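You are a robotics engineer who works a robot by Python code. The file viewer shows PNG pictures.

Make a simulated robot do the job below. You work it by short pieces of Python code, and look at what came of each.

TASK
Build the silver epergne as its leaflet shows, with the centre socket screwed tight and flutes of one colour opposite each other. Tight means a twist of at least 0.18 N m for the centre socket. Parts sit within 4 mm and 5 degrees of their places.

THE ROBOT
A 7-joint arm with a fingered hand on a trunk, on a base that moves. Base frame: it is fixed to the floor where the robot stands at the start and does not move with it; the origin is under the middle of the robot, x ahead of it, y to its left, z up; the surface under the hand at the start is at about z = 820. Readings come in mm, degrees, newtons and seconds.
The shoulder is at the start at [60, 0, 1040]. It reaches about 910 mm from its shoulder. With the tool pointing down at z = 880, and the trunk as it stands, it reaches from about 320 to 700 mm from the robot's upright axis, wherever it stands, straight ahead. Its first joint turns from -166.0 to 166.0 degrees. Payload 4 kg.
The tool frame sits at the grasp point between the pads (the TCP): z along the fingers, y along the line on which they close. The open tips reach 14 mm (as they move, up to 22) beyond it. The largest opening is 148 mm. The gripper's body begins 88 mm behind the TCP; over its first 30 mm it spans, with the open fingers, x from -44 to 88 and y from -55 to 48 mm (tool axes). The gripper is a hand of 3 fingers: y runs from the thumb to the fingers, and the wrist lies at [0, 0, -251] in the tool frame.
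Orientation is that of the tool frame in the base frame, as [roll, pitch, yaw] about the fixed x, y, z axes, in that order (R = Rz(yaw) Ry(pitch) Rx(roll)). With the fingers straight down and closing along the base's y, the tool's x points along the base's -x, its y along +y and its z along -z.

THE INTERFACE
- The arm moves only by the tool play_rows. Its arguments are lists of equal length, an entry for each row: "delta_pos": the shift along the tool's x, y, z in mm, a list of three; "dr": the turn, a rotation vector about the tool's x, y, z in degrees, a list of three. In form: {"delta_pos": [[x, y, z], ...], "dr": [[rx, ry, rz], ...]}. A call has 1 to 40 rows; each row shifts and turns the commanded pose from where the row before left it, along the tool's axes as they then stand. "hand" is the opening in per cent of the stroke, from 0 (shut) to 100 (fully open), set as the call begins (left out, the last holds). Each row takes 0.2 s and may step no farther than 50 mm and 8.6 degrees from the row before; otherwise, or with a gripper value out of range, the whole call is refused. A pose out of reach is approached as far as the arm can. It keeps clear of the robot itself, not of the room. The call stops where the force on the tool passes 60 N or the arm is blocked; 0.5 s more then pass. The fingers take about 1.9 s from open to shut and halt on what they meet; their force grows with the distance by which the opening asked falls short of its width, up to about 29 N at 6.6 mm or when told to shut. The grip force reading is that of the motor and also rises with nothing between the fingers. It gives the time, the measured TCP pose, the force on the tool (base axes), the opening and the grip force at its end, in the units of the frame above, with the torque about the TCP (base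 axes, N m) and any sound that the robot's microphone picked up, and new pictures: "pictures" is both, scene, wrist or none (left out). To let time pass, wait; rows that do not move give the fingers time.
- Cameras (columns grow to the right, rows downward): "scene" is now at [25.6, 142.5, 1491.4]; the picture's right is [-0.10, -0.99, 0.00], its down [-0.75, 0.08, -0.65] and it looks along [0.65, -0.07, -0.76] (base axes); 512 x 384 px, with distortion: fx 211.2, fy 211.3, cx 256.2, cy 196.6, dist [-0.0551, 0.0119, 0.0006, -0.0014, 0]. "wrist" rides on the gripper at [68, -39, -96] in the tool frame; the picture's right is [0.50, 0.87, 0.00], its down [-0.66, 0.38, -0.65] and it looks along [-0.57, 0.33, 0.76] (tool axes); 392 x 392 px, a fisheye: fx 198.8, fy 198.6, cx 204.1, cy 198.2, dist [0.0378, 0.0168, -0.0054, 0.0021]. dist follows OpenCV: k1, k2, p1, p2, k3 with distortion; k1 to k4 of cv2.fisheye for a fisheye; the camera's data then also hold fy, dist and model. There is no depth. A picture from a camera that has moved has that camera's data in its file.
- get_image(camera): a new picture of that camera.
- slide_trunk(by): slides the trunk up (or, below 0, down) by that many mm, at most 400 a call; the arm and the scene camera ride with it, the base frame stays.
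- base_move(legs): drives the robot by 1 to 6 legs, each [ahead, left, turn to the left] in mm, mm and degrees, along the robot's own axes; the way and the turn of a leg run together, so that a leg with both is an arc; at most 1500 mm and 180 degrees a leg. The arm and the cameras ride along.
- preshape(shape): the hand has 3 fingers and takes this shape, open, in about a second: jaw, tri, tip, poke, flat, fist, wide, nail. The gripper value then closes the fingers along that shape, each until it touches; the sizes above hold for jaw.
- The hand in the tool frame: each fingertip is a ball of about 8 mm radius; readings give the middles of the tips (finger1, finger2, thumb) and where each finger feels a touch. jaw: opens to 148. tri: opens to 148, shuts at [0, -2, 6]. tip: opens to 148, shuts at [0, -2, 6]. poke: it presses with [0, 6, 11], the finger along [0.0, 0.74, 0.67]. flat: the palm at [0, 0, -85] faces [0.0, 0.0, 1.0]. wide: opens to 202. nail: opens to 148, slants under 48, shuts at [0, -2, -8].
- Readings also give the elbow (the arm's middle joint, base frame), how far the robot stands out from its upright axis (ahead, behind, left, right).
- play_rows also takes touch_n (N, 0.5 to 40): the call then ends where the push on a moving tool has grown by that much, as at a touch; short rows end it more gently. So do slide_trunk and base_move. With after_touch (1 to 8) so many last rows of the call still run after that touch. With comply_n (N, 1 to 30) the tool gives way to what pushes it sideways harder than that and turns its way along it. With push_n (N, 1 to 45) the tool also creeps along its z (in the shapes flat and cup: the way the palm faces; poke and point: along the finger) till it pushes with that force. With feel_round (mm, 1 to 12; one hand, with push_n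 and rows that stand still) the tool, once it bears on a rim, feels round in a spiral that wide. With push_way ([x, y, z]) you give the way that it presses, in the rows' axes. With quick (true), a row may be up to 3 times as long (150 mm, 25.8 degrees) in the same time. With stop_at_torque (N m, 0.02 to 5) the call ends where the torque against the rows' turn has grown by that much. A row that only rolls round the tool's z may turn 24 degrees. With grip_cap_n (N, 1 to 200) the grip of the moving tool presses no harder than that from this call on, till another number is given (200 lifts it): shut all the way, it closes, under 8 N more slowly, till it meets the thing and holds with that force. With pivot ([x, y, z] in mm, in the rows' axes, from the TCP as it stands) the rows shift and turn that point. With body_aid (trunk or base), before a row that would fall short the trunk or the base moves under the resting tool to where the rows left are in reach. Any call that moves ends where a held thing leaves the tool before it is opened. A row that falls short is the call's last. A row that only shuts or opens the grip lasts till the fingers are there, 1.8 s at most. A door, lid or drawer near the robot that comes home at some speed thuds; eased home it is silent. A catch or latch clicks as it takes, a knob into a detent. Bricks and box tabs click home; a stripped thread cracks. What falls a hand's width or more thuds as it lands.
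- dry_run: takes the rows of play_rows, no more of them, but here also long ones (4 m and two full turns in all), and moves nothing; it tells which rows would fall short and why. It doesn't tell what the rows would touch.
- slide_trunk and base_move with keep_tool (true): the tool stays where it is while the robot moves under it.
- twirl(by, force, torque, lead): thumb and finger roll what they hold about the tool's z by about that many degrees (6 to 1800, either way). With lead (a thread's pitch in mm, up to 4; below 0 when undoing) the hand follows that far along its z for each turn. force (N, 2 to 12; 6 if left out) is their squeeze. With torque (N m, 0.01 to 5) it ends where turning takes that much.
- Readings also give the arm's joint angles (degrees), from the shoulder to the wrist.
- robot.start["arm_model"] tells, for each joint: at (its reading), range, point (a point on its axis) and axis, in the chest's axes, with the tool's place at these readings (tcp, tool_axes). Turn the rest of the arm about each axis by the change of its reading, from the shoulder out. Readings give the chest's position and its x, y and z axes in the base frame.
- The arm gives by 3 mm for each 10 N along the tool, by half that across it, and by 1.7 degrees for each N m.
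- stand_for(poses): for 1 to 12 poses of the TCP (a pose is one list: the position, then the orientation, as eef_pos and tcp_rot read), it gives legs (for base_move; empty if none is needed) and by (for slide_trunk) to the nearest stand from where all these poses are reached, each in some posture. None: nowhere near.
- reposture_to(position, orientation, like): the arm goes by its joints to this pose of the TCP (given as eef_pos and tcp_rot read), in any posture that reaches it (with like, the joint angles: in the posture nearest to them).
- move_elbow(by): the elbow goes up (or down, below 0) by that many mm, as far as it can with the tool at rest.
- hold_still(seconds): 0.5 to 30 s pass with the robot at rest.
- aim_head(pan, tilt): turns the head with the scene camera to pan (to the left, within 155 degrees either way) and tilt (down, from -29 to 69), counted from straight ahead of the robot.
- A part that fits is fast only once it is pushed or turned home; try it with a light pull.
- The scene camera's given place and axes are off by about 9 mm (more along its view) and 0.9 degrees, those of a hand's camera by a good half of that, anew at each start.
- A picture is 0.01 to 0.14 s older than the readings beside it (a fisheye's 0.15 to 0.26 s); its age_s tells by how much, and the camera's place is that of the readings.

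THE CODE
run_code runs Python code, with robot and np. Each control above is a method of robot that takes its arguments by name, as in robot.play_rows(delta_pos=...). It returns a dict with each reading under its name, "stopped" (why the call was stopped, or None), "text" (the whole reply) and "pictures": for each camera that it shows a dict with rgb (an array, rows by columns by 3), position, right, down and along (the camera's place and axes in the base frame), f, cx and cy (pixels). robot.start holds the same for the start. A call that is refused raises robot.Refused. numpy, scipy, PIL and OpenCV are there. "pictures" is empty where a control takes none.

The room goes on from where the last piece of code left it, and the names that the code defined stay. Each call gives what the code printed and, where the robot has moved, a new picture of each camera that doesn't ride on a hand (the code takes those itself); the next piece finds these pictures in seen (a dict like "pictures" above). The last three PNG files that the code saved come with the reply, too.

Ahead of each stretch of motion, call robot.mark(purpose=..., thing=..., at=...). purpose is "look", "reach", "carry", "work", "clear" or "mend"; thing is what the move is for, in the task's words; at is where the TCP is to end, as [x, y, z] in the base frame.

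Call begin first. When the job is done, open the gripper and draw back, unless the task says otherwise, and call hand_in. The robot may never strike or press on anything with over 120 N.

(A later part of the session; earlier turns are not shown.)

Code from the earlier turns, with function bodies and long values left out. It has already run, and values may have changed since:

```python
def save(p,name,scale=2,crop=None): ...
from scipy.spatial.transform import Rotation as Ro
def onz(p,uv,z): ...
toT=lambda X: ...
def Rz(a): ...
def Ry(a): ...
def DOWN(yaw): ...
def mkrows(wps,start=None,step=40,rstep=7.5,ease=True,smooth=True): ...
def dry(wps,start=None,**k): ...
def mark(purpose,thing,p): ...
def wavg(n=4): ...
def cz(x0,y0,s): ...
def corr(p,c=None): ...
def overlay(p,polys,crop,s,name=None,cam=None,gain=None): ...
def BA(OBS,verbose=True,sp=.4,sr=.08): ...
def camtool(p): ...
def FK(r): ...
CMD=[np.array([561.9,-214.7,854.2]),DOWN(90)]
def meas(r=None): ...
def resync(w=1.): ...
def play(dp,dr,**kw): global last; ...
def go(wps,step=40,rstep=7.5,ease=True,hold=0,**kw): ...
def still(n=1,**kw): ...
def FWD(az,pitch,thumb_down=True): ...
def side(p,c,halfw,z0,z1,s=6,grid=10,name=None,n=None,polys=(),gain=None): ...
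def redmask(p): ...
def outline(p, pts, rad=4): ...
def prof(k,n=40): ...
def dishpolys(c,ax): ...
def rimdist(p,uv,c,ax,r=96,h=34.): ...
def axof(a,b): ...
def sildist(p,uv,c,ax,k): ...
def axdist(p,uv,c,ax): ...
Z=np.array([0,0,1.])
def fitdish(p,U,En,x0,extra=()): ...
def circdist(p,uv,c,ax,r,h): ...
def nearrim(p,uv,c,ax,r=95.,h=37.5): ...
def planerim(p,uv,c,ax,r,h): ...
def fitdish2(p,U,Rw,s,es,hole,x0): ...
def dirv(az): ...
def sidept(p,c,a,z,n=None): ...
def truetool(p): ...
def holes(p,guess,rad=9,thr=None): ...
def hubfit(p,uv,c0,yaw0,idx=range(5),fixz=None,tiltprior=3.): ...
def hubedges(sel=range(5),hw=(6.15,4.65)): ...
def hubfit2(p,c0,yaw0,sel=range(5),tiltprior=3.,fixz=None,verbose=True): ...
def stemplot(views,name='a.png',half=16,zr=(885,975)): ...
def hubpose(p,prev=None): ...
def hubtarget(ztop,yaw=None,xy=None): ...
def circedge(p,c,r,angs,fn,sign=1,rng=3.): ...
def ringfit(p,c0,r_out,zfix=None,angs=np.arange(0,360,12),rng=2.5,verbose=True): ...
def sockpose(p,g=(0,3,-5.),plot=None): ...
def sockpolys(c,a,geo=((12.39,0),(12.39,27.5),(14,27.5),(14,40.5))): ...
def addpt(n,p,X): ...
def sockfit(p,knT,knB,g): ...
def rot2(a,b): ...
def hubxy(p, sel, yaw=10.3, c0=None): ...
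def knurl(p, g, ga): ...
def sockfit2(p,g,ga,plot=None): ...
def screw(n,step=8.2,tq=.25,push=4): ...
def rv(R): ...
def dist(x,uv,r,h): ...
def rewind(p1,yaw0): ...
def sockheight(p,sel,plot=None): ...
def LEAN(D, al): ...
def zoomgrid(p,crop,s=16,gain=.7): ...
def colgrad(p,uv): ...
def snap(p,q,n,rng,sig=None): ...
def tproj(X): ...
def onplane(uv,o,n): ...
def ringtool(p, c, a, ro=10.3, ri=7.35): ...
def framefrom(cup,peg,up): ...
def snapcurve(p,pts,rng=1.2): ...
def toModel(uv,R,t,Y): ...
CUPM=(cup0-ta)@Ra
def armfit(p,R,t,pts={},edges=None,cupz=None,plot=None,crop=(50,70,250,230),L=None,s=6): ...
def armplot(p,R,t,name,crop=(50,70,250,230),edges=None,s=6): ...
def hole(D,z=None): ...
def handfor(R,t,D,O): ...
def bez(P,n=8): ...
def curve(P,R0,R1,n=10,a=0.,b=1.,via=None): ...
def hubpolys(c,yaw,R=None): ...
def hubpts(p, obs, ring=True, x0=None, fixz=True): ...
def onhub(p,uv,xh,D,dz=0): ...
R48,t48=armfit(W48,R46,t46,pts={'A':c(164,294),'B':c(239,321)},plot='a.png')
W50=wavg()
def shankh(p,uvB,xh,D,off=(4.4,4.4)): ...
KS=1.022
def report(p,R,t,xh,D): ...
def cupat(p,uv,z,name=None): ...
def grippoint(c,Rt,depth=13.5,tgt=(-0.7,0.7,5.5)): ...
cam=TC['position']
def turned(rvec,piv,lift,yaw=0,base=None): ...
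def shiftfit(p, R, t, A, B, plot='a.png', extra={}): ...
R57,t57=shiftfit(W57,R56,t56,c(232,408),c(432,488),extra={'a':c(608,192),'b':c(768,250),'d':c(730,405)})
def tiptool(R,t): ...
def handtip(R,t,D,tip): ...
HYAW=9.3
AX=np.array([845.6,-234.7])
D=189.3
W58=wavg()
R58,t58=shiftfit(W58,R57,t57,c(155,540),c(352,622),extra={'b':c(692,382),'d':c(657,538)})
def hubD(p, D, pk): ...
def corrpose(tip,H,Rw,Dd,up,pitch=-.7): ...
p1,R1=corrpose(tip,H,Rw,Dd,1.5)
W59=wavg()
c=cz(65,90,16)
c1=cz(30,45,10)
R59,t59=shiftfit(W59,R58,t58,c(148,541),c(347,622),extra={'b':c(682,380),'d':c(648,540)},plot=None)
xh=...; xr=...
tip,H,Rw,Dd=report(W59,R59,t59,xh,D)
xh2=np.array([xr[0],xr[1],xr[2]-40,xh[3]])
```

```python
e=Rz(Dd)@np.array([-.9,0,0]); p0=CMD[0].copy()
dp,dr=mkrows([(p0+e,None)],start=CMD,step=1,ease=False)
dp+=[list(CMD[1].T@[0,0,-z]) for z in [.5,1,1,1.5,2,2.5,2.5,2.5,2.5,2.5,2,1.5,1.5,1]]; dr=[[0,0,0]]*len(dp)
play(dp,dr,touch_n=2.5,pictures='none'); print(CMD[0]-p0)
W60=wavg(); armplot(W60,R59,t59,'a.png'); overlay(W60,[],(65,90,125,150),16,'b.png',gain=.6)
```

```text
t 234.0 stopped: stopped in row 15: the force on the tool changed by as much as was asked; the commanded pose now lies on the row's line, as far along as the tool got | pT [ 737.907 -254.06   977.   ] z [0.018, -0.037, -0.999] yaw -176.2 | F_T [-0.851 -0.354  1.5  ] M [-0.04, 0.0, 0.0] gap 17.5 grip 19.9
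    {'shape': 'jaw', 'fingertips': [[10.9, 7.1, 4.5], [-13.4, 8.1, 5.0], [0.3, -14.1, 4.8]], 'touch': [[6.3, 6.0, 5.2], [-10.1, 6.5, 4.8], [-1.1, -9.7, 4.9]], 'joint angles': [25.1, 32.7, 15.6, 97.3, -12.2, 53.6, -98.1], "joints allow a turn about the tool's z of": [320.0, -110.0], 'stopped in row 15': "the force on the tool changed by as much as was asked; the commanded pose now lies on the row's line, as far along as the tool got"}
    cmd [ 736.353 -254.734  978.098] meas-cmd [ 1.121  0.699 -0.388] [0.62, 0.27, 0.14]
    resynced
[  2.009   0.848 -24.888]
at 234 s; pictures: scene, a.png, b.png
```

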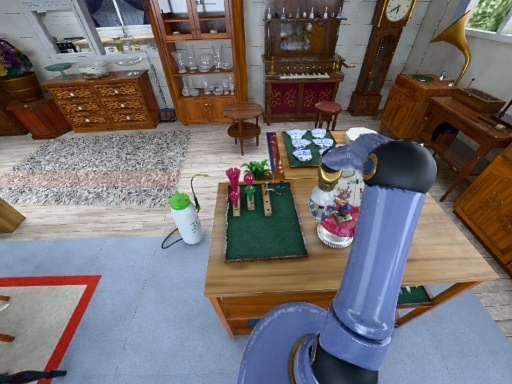

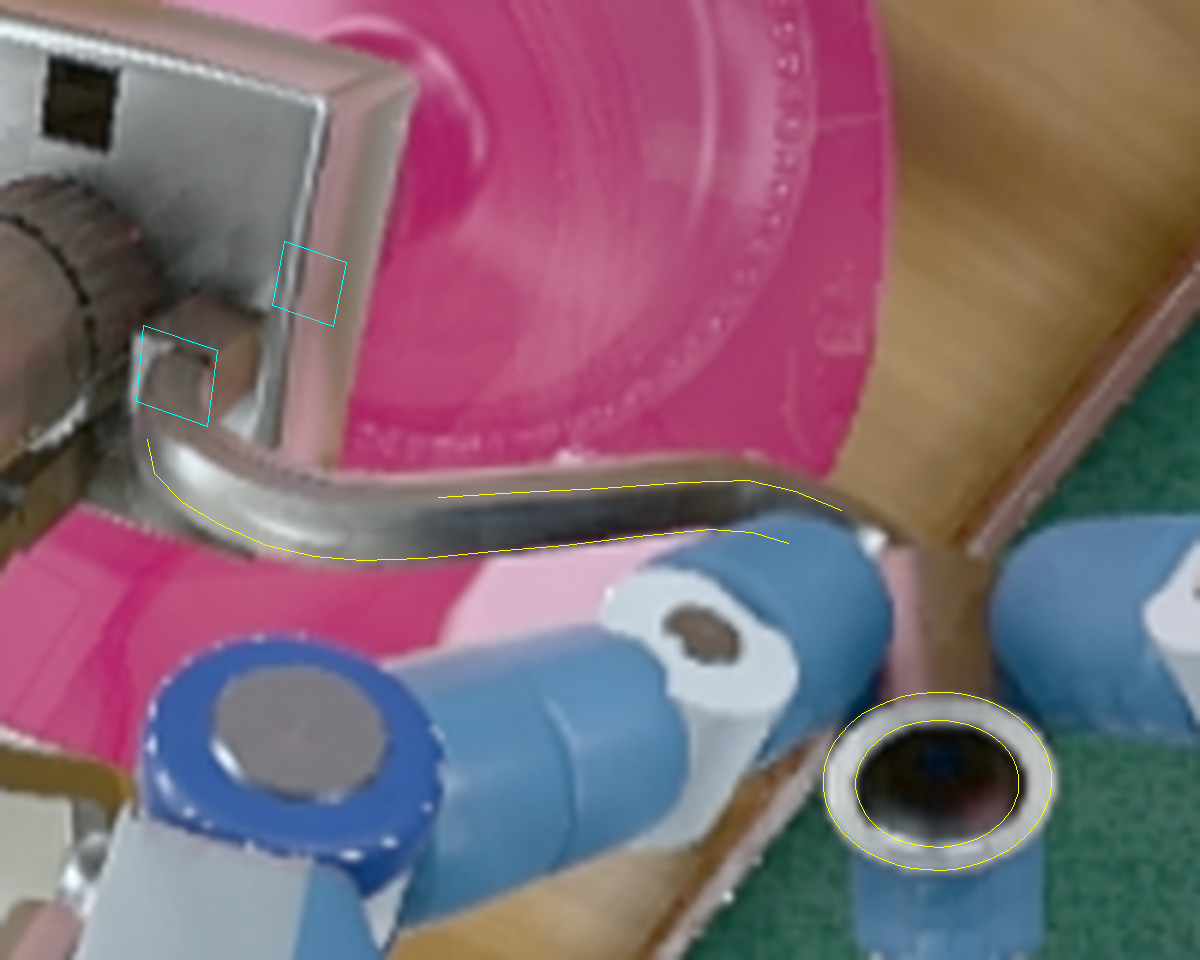

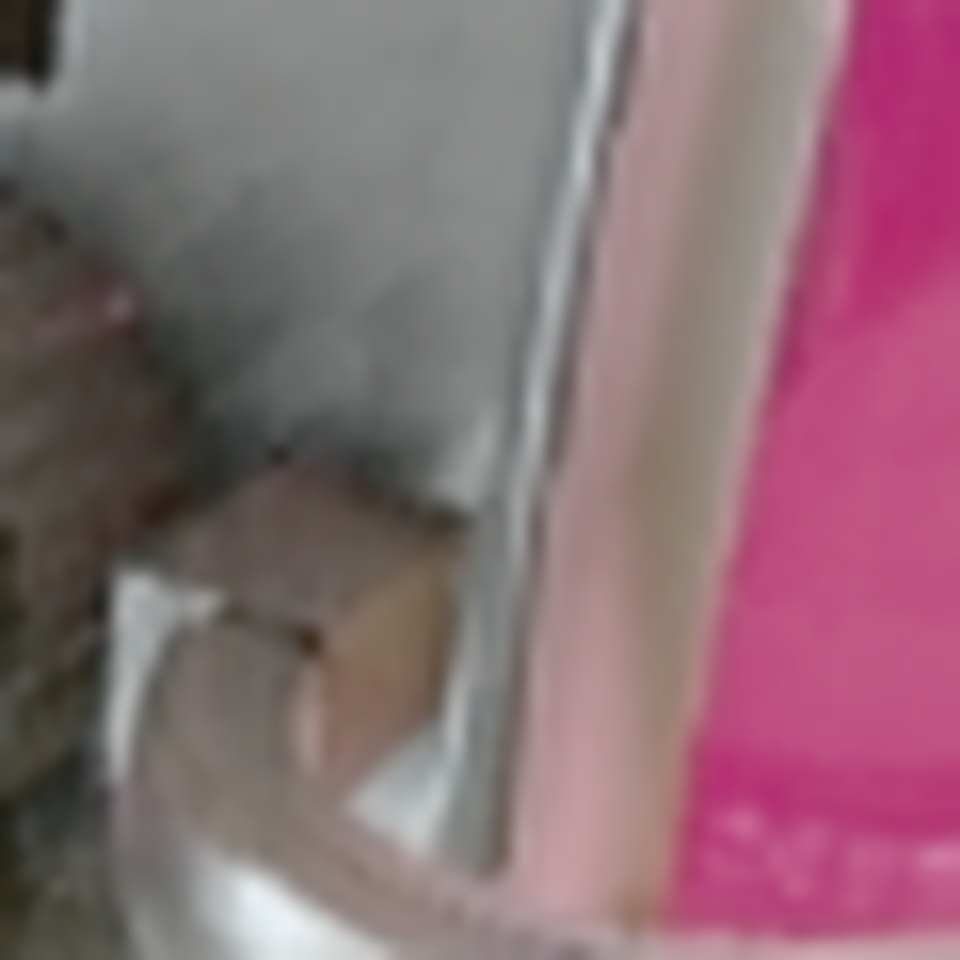

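```python
c=cz(65,90,16); c2_=cz(50,70,6)
x=hubpts(W60,[(Rz(180)@(np.array(ct)+[a*4.65,b*4.65,0]),uv) for ct,a,b,uv in [([0,22,0],-1,1,c2_(49,53)),([0,22,0],1,1,c2_(121,69)),([0,22,0],1,-1,c2_(109,153)),([0,22,0],-1,-1,c2_(40,134)),([22,0,0],1,1,c(472,518)),([22,0,0],-1,1,c(283,448))]])
print(shankh(W60,c(322,638),x,D),shankh(W60,c(115,566),x,D,(-4.4,4.4)))
R60,t60=shiftfit(W60,R59,t59,c(115,566),c(322,638),plot=None); report(W60,R60,t60,x,D)
c=cz(50,70,6); R50,t50=shiftfit(W50,R48,t48,c(153,307),c(232,333),plot=None); xr=ringfit(W50,[*AX,992.5],12.5); report(W50,R50,t50,np.array([xr[0],xr[1],xr[2]-40,9.2]),99.3)
save(W60,'w.png',2.5)
```

```text
hub [ 844.11 -234.72  952.66   10.16] [ 0.1 -0.2 -0.1 -0.   0.1  0.   0.1  0.2  0.  -0.2 -0.4  0.4]
(np.float64(12.9), np.float64(0.55)) (np.float64(13.1), np.float64(0.05))
cup [ -0.158  -0.168 -10.568] peg [ -9.755 -83.969  27.79 ] pts res [[0.3, -0.0], [-0.1, -0.1]] rms 0.57
tip - hole (out, side, up) [ -0.564  -0.826 -21.05 ]  turn (roll,pitch,yaw) [ 0.027  0.293 -0.819]
cup [  1.411   1.534 -10.167] peg [ -4.42  -82.35   28.761] pts res [[0.5, -0.1], [0.1, -0.0]] rms 0.71
ring [845.8, -234.81, 991.85, 12.5] 0.08
tip - hole (out, side, up) [  1.118  -0.602 -22.113]  turn (roll,pitch,yaw) [ 1.507 -1.467  2.62 ]
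at 234 s; pictures: w.png
```

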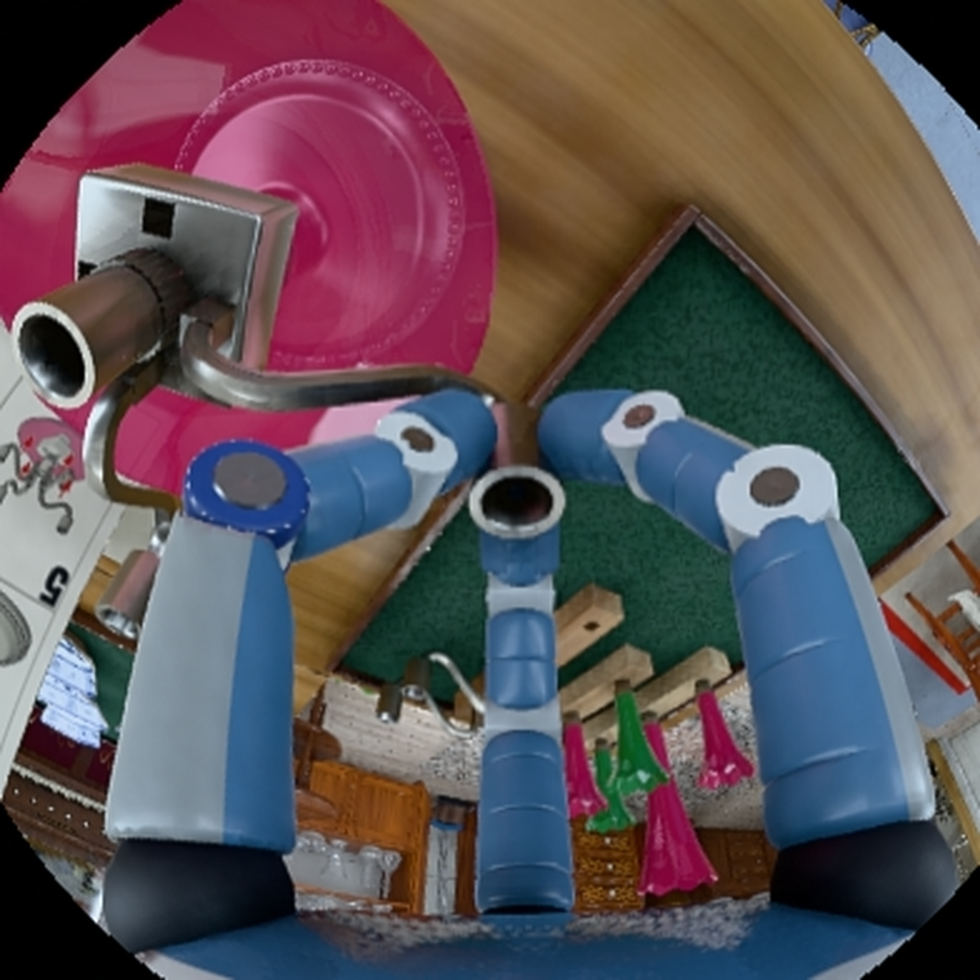

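```python
C3=np.array([650.8,9.6,886.5-13.5])
for al in (17,19,21,25):
    R_=LEAN(-1,al); G_=C3-R_@[-.5,-7,5.5]; Rp=Ry(4)@R_
    print(al,end=' '); dry([(G_+[0,0,60],R_),(G_,R_),(G_+[2,0,20],Rp)],start=CMD,step=200,rstep=60,ease=False)
```

```text
17 4 rows: would fall short: row 3, 4 (row 3: joint 7 at its end (1 is at the shoulder); short by 58.0 mm and 37.0 degrees; another posture of the arm reaches the last pose; with body_aid the robot looks for a place from which the rows are in reach)
fingertips at the last pose, as now bent (base frame): [[628.0, 225.0, 895.0], [636.0, 202.0, 888.0], [610.0, 208.0, 894.0]]
19 4 rows: would fall short: row 3, 4 (row 3: joint 7 at its end (1 is at the shoulder); short by 56.0 mm and 35.0 degrees; another posture of the arm reaches the last pose; with body_aid the robot looks for a place from which the rows are in reach)
fingertips at the last pose, as now bent (base frame): [[628.0, 225.0, 896.0], [636.0, 203.0, 888.0], [610.0, 209.0, 894.0]]
21 4 rows: would fall short: row 3, 4 (row 3: joint 7 at its end (1 is at the shoulder); short by 53.0 mm and 33.0 degrees; another posture of the arm reaches the last pose; with body_aid the robot looks for a place from which the rows are in reach)
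fingertips at the last pose, as now bent (base frame): [[629.0, 225.0, 896.0], [636.0, 203.0, 887.0], [610.0, 208.0, 894.0]]
25 4 rows: would fall short: row 3, 4 (row 3: joint 7 at its end (1 is at the shoulder); short by 46.0 mm and 29.0 degrees; another posture of the arm reaches the last pose; with body_aid the robot looks for a place from which the rows are in reach)
fingertips at the last pose, as now bent (base frame): [[629.0, 225.0, 897.0], [636.0, 203.0, 886.0], [610.0, 208.0, 894.0]]
at 234 s; pictures: scene
```

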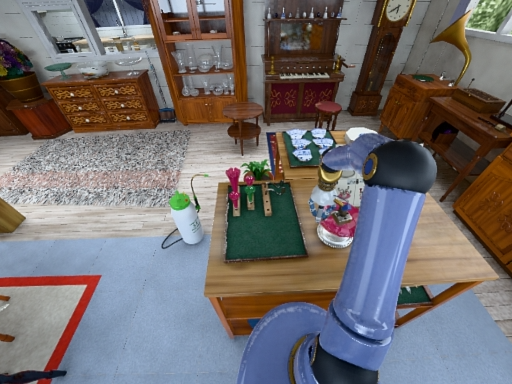

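```python
for al in (17,19,21,25):
    R_=LEAN(-1,al); G_=C3-R_@[-.5,-7,5.5]; Rp=Ry(4)@R_
    print(al,end=' '); dry([(np.array([700,-120,1030.]),DOWN(92)),(G_-R_[:,2]*40,R_),(G_,R_),(G_+[2,0,20],Rp)],start=CMD,step=60,rstep=20,ease=False)
```

```text
17 11 rows: every row is in reach
fingertips at the last pose, as now bent (base frame): [[628.0, 225.0, 895.0], [636.0, 202.0, 888.0], [610.0, 208.0, 894.0]]
19 11 rows: every row is in reach
fingertips at the last pose, as now bent (base frame): [[629.0, 225.0, 896.0], [636.0, 202.0, 888.0], [610.0, 208.0, 894.0]]
21 11 rows: every row is in reach
fingertips at the last pose, as now bent (base frame): [[629.0, 225.0, 896.0], [636.0, 203.0, 887.0], [610.0, 209.0, 894.0]]
25 11 rows: every row is in reach
fingertips at the last pose, as now bent (base frame): [[629.0, 225.0, 897.0], [636.0, 203.0, 886.0], [610.0, 209.0, 894.0]]
at 234 s; pictures: scene
```

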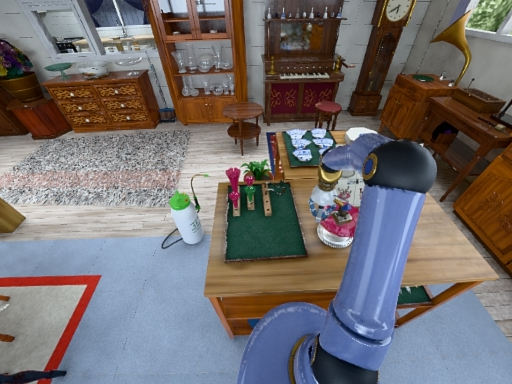

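```python
R3=LEAN(-1,23); G3=C3-R3@[-.5,-7,5.5]; A3=G3-R3[:,2]*40
p0=CMD[0].copy()
mark('clear','branch 2',p0+[0,0,32])
dp,dr=mkrows([(p0+[0,0,32],CMD[1])],start=CMD,step=12)
play([[0,0,0]]*2+dp,[[0,0,0]]*2+dr,hand=28,pictures='none')
W61=wavg()
mark('reach','branch 3',G3)
wp=curve([CMD[0],CMD[0]+[-10,20,45],A3-R3[:,2]*130,A3],CMD[1],R3,14,0.0,.97,via=LEAN(92,6))
go(wp,step=30,rstep=8,hold=1,hand=34,pictures='none')
W62=wavg(); save(W61,'a.png',2); save(W62,'w.png',2)
```

```text
t 236.7 stopped: None | pT [ 738.727 -253.801 1009.7  ] z [0.017, -0.048, -0.999] yaw -176.1 | F_T [-1.484 -0.359 -0.1  ] M [-0.03, 0.02, 0.0] gap 40.6 grip 0.0
    {'shape': 'jaw', 'fingertips': [[24.7, 15.3, 6.4], [-24.8, 15.0, 6.4], [0.2, -27.5, 6.1]], 'joint angles': [25.6, 30.1, 16.2, 95.2, -11.2, 58.6, -99.0], "joints allow a turn about the tool's z of": [320.0, -110.0]}
    cmd [ 737.474 -254.035 1009.709] meas-cmd [ 0.965 -0.232  0.454] [-0.51, 0.03, 0.01]
t 242.3 stopped: None | pT [657.096  -6.681 915.5  ] z [0.007, 0.387, -0.922] yaw -1.1 | F_T [ 0.409  0.288 -0.7  ] M [0.03, -0.01, 0.02] gap 49.8 grip 0.1
    {'shape': 'jaw', 'fingertips': [[29.2, 16.3, 5.7], [-28.0, 17.2, 6.3], [0.3, -33.2, 5.9]], 'joint angles': [-5.9, 61.6, -19.2, 59.3, 26.1, 39.7, 74.0], "joints allow a turn about the tool's z of": [110.0, -280.0]}
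    cmd [657.497  -7.838 915.078] meas-cmd [-0.306  0.577 -0.065] [-0.21, 0.0, -0.14]
at 242 s; pictures: scene, a.png, w.png
```

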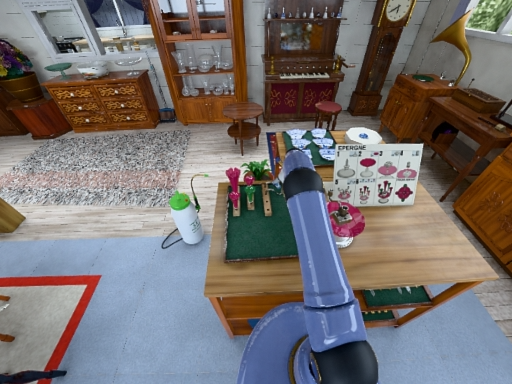

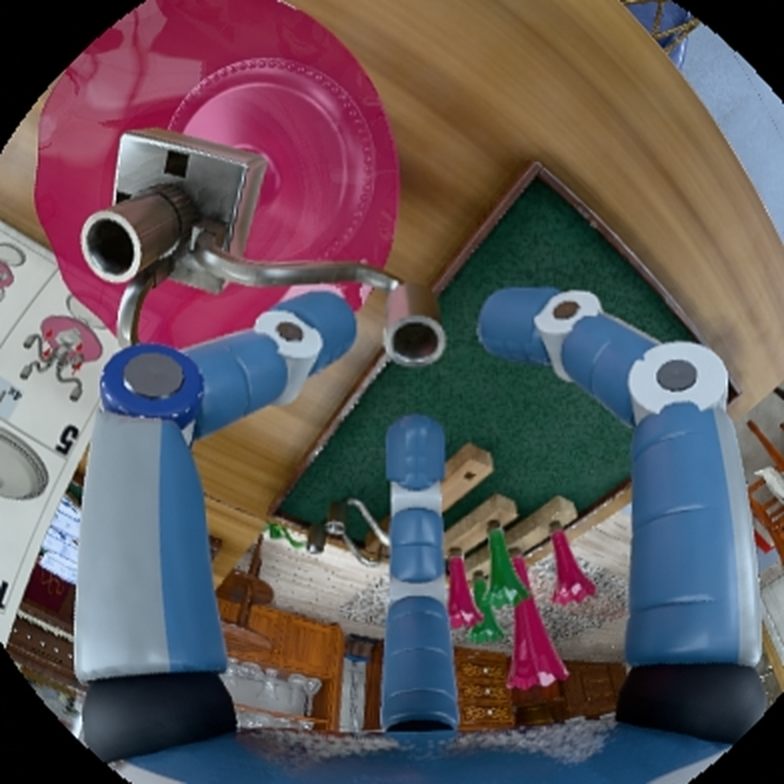

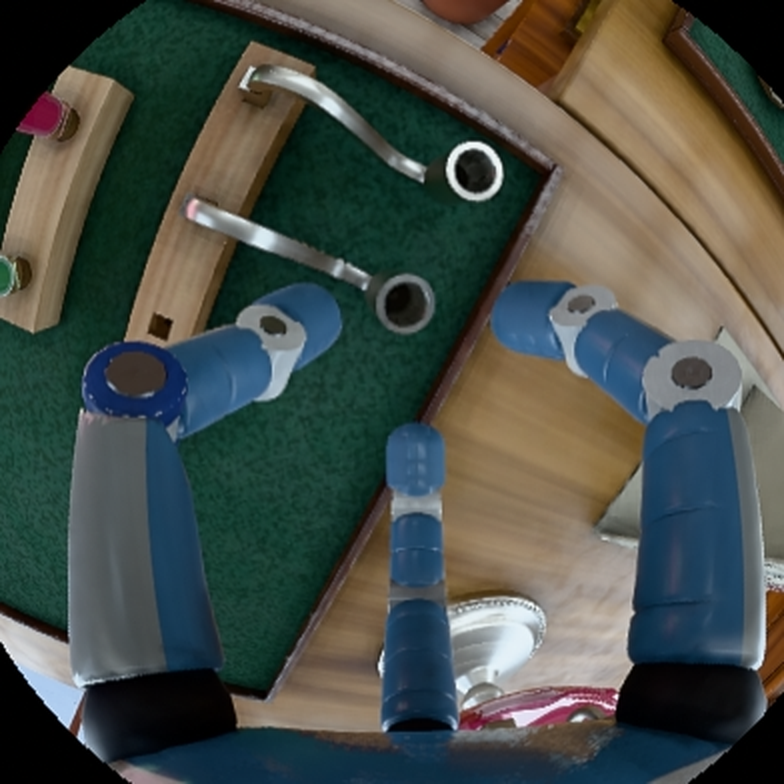

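```python
xr=ringfit(W61,[*AX,992.5],12.5)
c,w2,_=cupat(W61,(414/2,340/2),988); print('rel. to socket',w2-xr[:3],np.hypot(*(w2-xr[:3])[:2]),np.degrees(np.arctan2(*(w2-xr[:3])[1::-1])))
c3,w3,wz3=cupat(W62,(405/2,303/2),886.5,'b.png')
c4,w4,wz4=cupat(W62,(474/2,171/2),886.5)
dlt=grippoint(c3,CMD[1],tgt=(-.5,-7,5.5)); print(dlt)
P,Rt=truetool(W62); Rg=Rt.T@Rz(-.5)@Ry(2.3); cu=cam+(c3-cam)/KS; armplot(W62,Rg,cu-Rg@CUPM,'a.png',crop=(60,60,260,220))
```

```text
ring [843.88, -234.17, 991.39, 12.5] 0.06
cup tool [-1.875  1.914 23.447] world [ 737.106 -253.299  986.698] at given z [ 737.558 -253.906  988.   ] tool-frame at given z [-1.178  1.484 22.183]
rel. to socket [-106.771  -19.125   -4.696] 108.47023063264326 -169.84474931999526
cup tool [ 4.689 -5.349 32.936] world [652.762   7.097 887.058] at given z [652.89    7.078 886.5  ] tool-frame at given z [ 4.458 -5.22  33.444]
cup tool [53.917 -6.245 51.089] world [652.853  59.521 889.386] at given z [653.533  60.56  886.5  ] tool-frame at given z [53.768 -5.583 54.157]
[-0.09   1.109 39.849]
at 242 s; pictures: b.png, a.png
```

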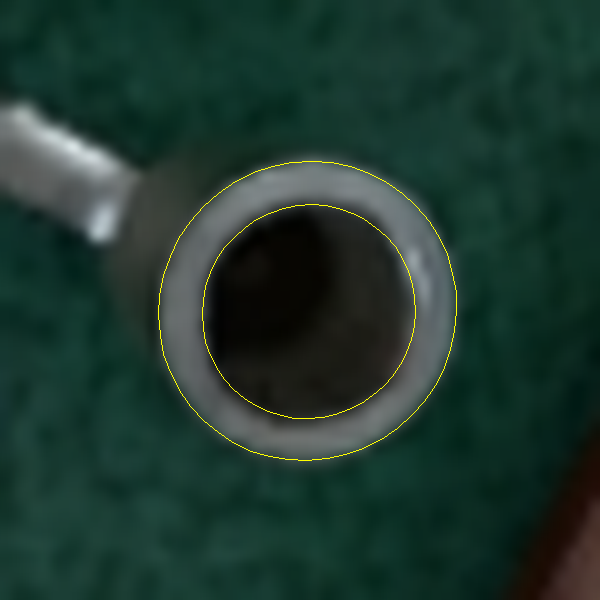

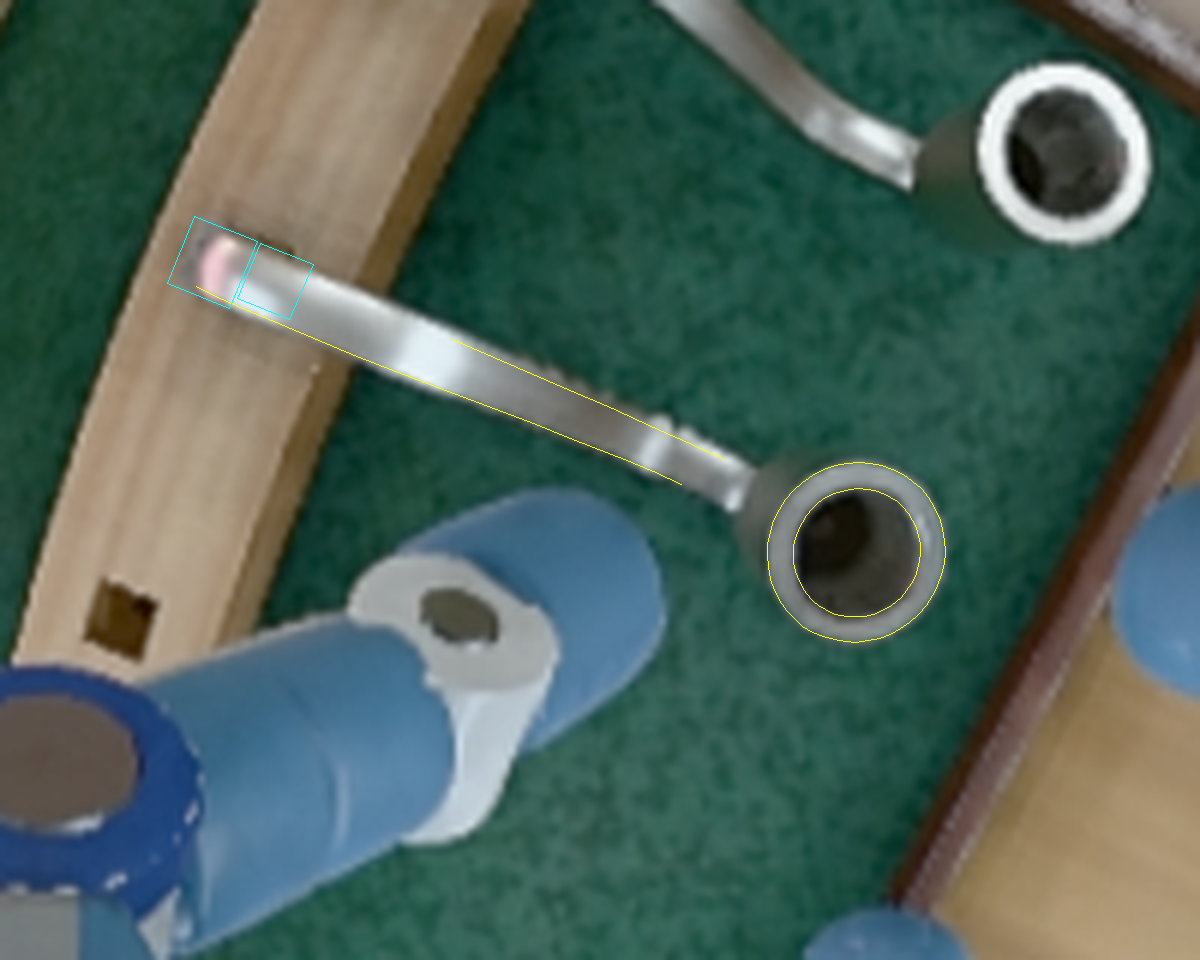

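```python
G3=CMD[0]+CMD[1]@dlt
go([(CMD[0]+CMD[1]@[dlt[0],dlt[1],12],None),(G3,None)],step=10,touch_n=5,pictures='none')
W63=wavg(); P,Rt=truetool(W63)
c=ringtool(W63,c3-dlt,Rt.T@Z,10.5,7.5); print(c,c3-dlt,grippoint(c,CMD[1],tgt=(-.5,-7,5.5))); save(W63,'w.png',2)
```

```text
t 244.4 stopped: None | pT [659.544   8.296 877.2  ] z [0.008, 0.386, -0.923] yaw -1.0 | F_T [ 0.373  0.825 -0.3  ] M [-0.01, -0.03, 0.01] gap 49.8 grip 0.0
    {'shape': 'jaw', 'fingertips': [[29.2, 16.3, 5.7], [-28.0, 17.2, 6.3], [0.3, -33.2, 5.9]], 'joint angles': [-4.5, 68.6, -18.8, 51.9, 26.4, 39.9, 74.8], "joints allow a turn about the tool's z of": [110.0, -280.0]}
    cmd [658.876   7.628 878.362] meas-cmd [ 0.802 -0.085 -1.67 ] [-0.29, -0.06, -0.07]
[ 5.706 -8.52  -7.893] [ 4.779 -6.458 -6.913] [ 0.926 -2.062 -0.98 ]
at 244 s; pictures: scene, w.png
```

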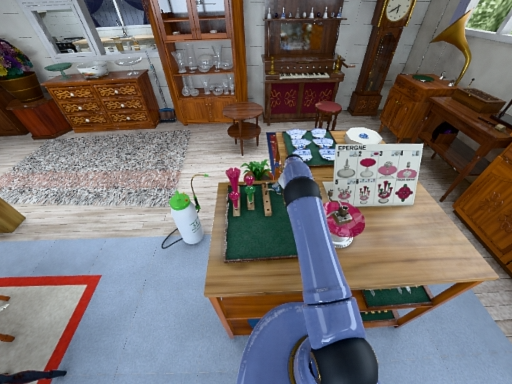

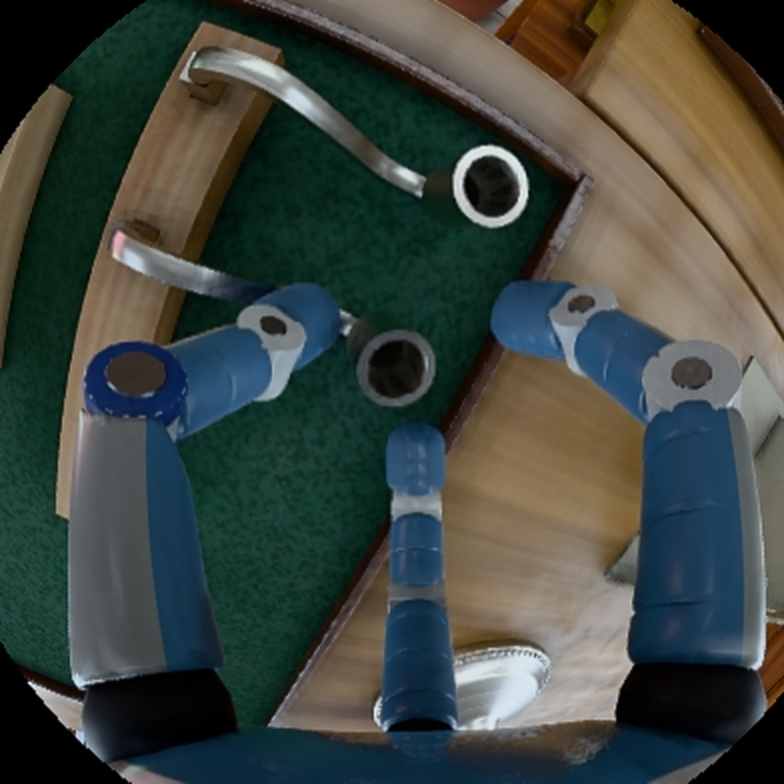

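```python
play([[.6,-.8,0]]+[[0,0,0]]*9,[[0,0,0]]*10,hand=0,grip_cap_n=12,pictures='none')
W64=wavg(); save(W64,'w.png',2)
Rg=Rt.T@Rz(-.5)@Ry(2.3); cu=cam+(c-[.6,-.8,0]-cam)/KS; R64,t64=Rg,cu-Rg@CUPM
armplot(W64,R64,t64,'a.png',crop=(40,80,240,230)); armplot(W63,R64,t64+[.6,-.8,0],'b.png',crop=(40,80,240,230))
```

```text
t 248.2 stopped: None | pT [658.75    8.764 876.8  ] z [0.003, 0.386, -0.923] yaw -0.8 | F_T [ 0.951 -0.309  0.3  ] M [-0.0, 0.06, 0.03] gap 19.2 grip 12.4
    {'mean force': [0.31, -0.06, 0.48], 'shape': 'jaw', 'fingertips': [[6.6, 5.6, 3.6], [-5.0, 4.6, 4.6], [0.1, -25.3, 5.6]], 'touch': [[4.2, 0.3, 3.2], [-2.3, -0.6, 5.5], [-0.4, -19.0, 5.5]], 'joint angles': [-4.5, 68.6, -18.7, 51.7, 26.4, 40.1, 74.9], "joints allow a turn about the tool's z of": [110.0, -280.0]}
    cmd [658.086   8.194 878.596] meas-cmd [ 0.501 -0.171 -1.686] [-0.29, 0.17, 0.05]
at 248 s; pictures: scene, w.png, a.png, b.png
```

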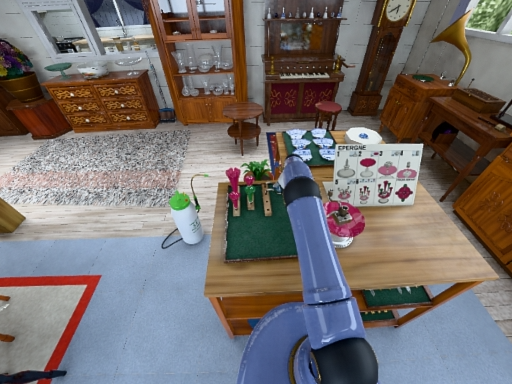

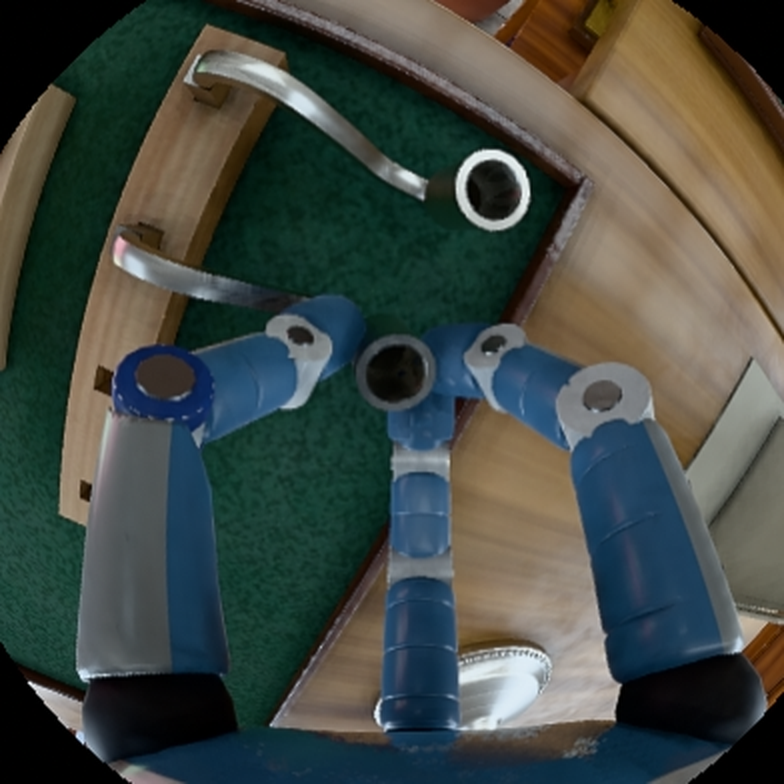

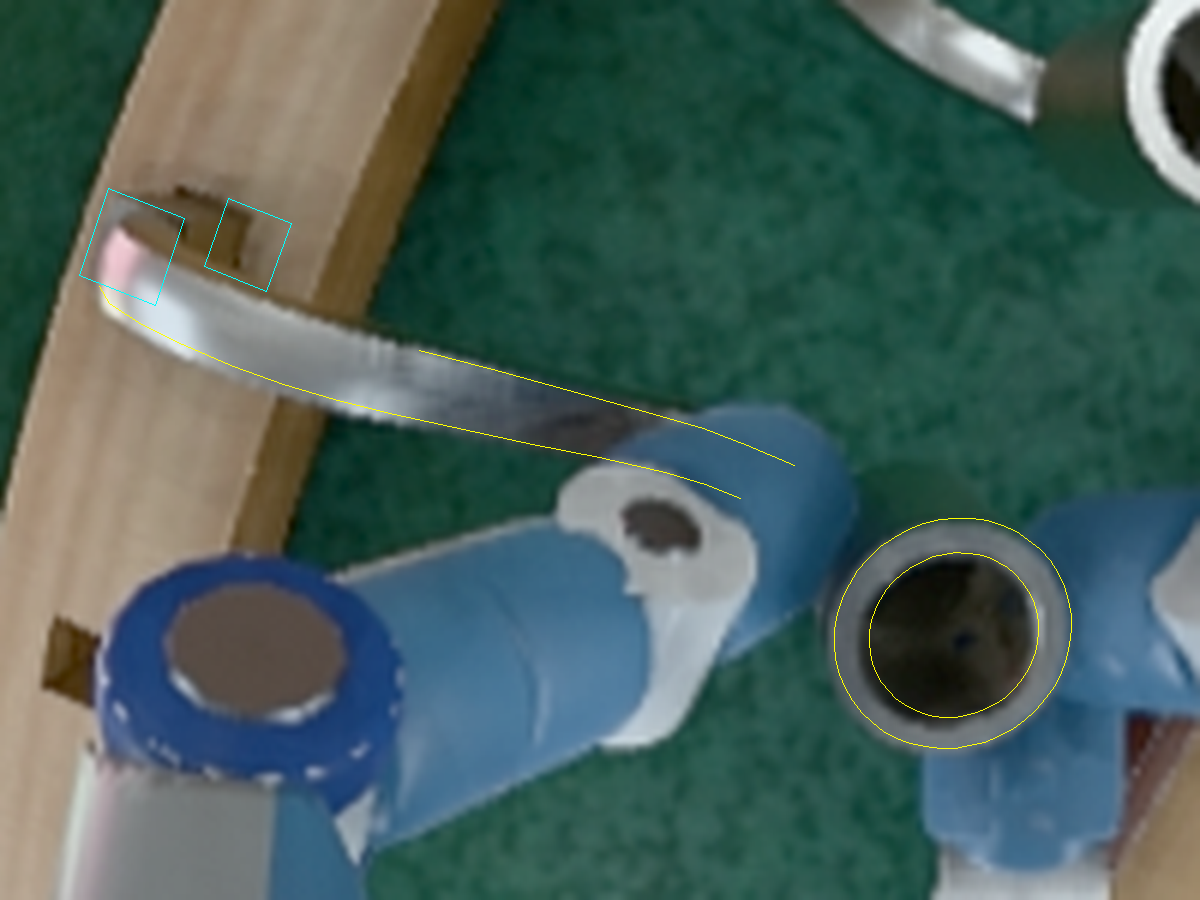

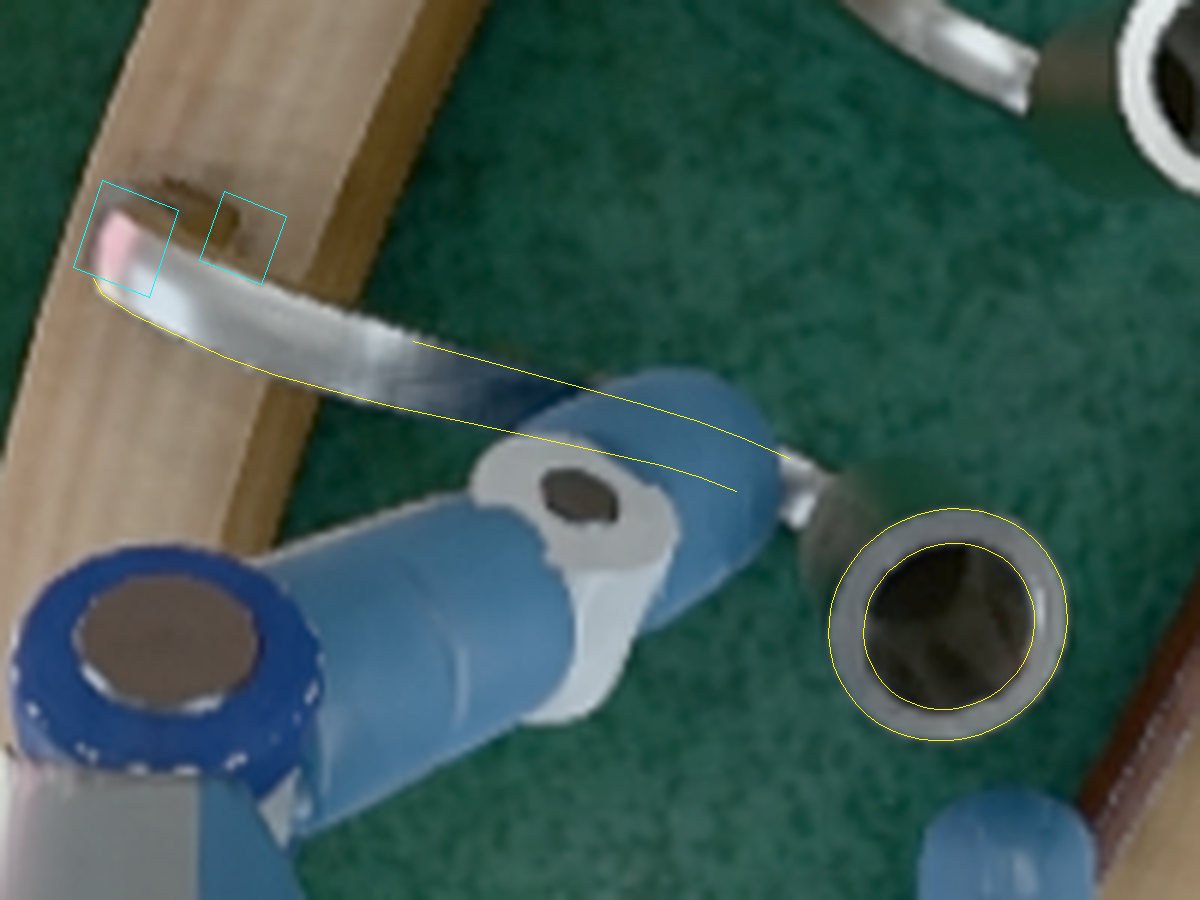

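```python
mark('carry','branch 3 to the near hole of the hub',np.r_[np.array(AX)+108*dirv(279.3),982])
p0,R0=CMD[0].copy(),CMD[1].copy()
Rn=Ro.from_rotvec([-1.2,2.5,0],degrees=True).as_matrix()@R0
go([(p0+[0,0,4],Rn),(p0+[0,0,11],Rn)],step=2.5,rstep=1.3,ease=False,touch_n=4,pictures='none')
W65=wavg(); armplot(W65,R64,t64,'a.png',crop=(40,80,240,230))
```

```text
t 249.5 stopped: None | pT [658.503   8.003 887.2  ] z [-0.03, 0.364, -0.931] yaw -0.9 | F_T [-1.108  0.15  -0.6  ] M [-0.01, -0.06, 0.0] gap 18.8 grip 11.9
    {'shape': 'jaw', 'fingertips': [[7.0, 3.4, 4.2], [-5.0, 4.6, 4.6], [0.0, -26.2, 6.3]], 'touch': [[4.4, -2.1, 3.8], [-3.7, -2.0, 8.1], [-0.5, -21.3, 5.7]], 'joint angles': [-2.9, 69.0, -17.9, 48.2, 26.8, 44.6, 74.9], "joints allow a turn about the tool's z of": [110.0, -280.0]}
    cmd [658.086   8.194 889.596] meas-cmd [ 0.656  0.004 -2.431] [-0.45, -0.27, 0.06]
at 250 s; pictures: scene, a.png
```

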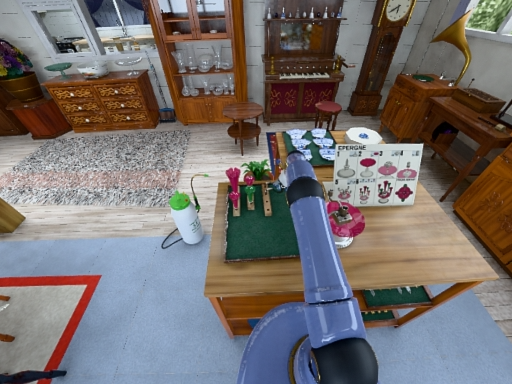

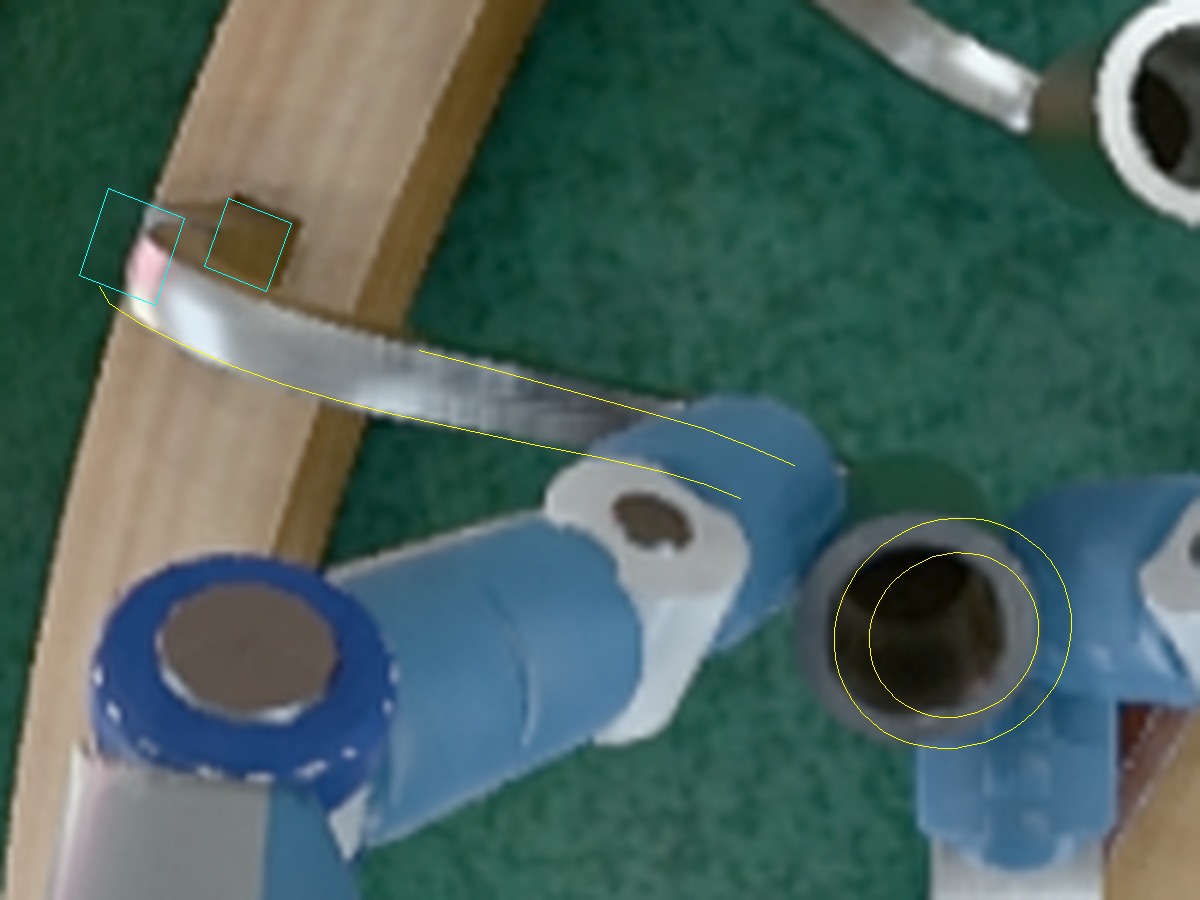

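```python
overlay(W65,[],(55,100,105,140),20,'b.png',gain=.6); overlay(W64,[],(50,100,100,140),20,'a.png',gain=.6)
for p_,c0 in ((W63,c),(W64,c),(W65,c+[0,-3,0])):
    P,Rt=truetool(p_); cc=ringtool(p_,c0,Rt.T@Z,10.5,7.5); 
    c4_=cupat(p_,(246,94),886.5)[1] if 0 else P+Rt@ringtool(p_,Rt.T@(w4-P),Rt.T@Z,10.5,7.5)
    print(cc,P+Rt@cc,'cup4',c4_,'diff',P+Rt@cc-c4_)
```

```text
[ 5.723 -8.547 -7.945] [651.063   7.669 885.422] cup4 [649.542  56.928 898.166] diff [  1.521 -49.259 -12.744]
[ 5.337 -8.461 -9.274] [650.333   7.268 888.7  ] cup4 [651.8    60.742 887.976] diff [ -1.467 -53.475   0.724]
[  5.139 -11.505  -9.691] [647.57    8.442 899.674] cup4 [652.032  61.303 889.565] diff [ -4.463 -52.862  10.11 ]
at 250 s; pictures: b.png, a.png
```

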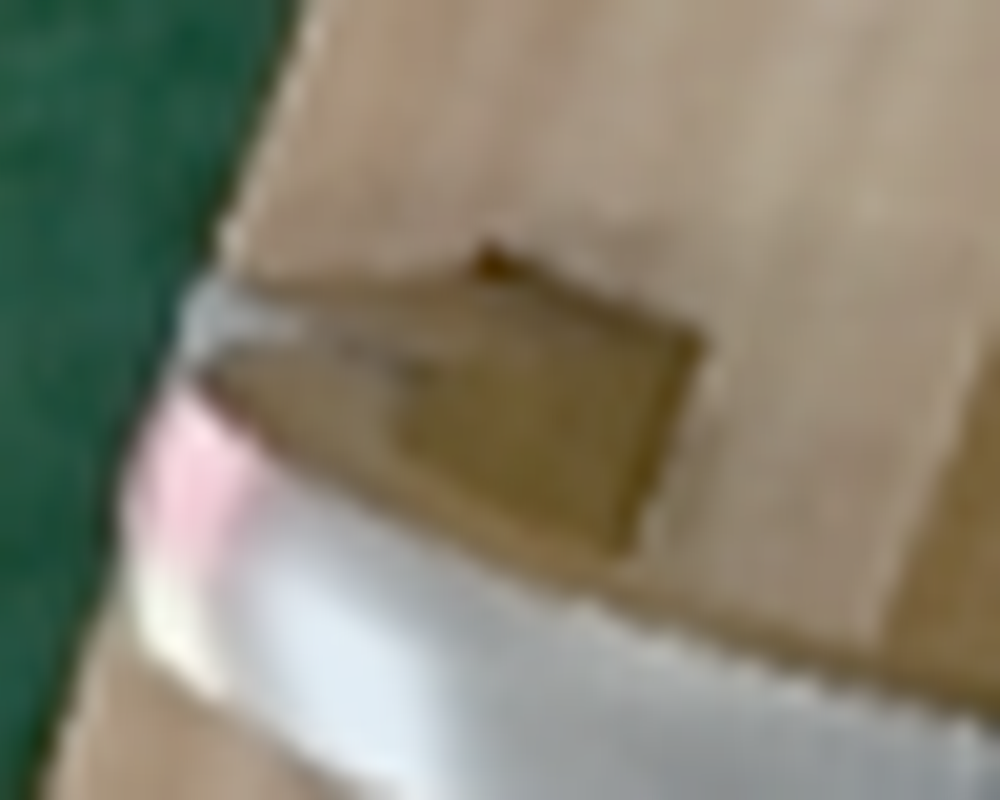

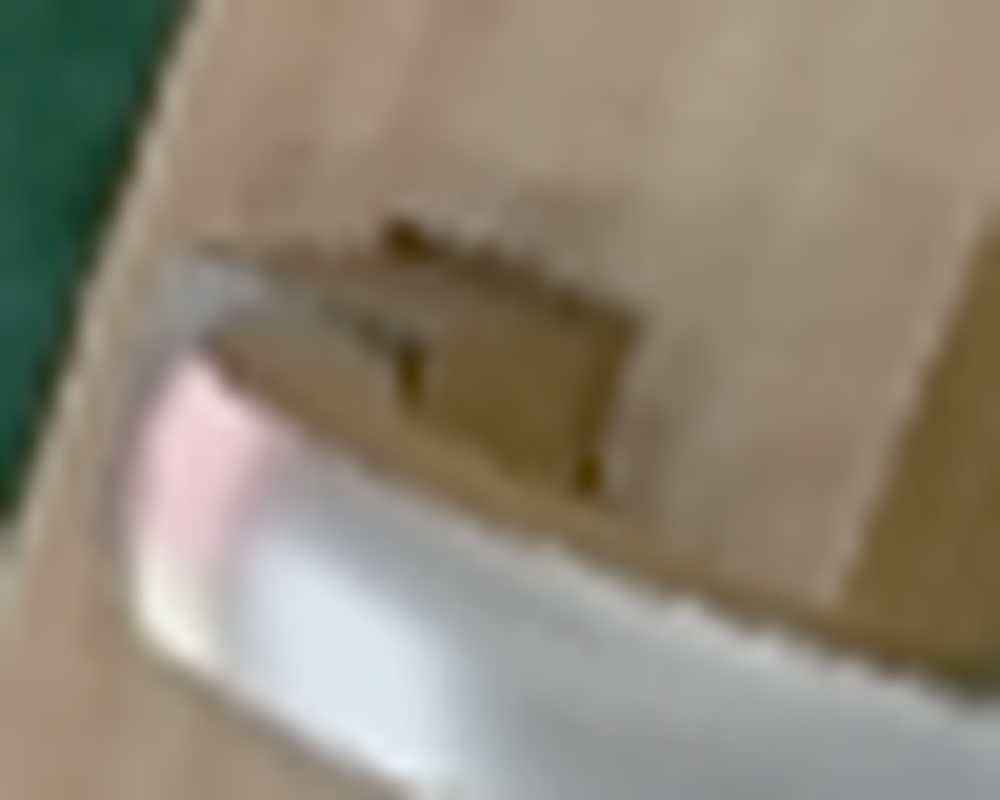

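```python
c_=cz(50,100,20); R64,t64=shiftfit(W64,R64,t64,c_(180,248),c_(425,345),plot=None)
P,Rt=truetool(W64); print(Ro.from_matrix(Rt@R64).as_rotvec(degrees=True),'origin',P+Rt@(cam+KS*(t64-cam)))
c_=cz(55,100,20); dR=Ro.from_rotvec([-6,0,0],degrees=True).as_matrix(); cu=t64+R64@CUPM+[0,-3,0]
R65,t65=shiftfit(W65,dR@R64,cu-dR@R64@CUPM,c_(207,275),c_(432,372),plot=None); armplot(W65,R65,t65,'a.png',crop=(40,80,240,230))
P,Rt=truetool(W65); print(Ro.from_matrix(Rt@R65).as_rotvec(degrees=True),'origin',P+Rt@(cam+KS*(t65-cam)))
print('hole',toT(onz(corr(W65),np.array([c_(487,243),c_(710,337),c_(630,555)]),852)))
c_=cz(50,100,20);print('hole',toT(onz(corr(W64),np.array([c_(398,215),c_(640,312),c_(590,495)]),852)))
```

```text
cup [  6.794  -9.207 -11.489] peg [ -8.403 -93.827  23.07 ] pts res [[-0.1, -0.2], [0.0, 0.2]] rms 0.62
[2.281 0.198 0.43 ] origin [563.664   8.222 850.786]
cup [  6.188 -12.024 -11.232] peg [-11.637 -92.348  31.387] pts res [[0.0, 0.1], [-0.2, -0.1]] rms 0.56
[ 3.676 -3.523  1.54 ] origin [563.732   8.74  855.427]
hole [[558.367  14.322 852.   ]
 [568.083  14.139 852.   ]
 [567.999   5.754 852.   ]]
hole [[558.907  13.994 852.   ]
 [568.503  13.908 852.   ]
 [569.037   7.725 852.   ]]
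at 250 s; pictures: a.png
```

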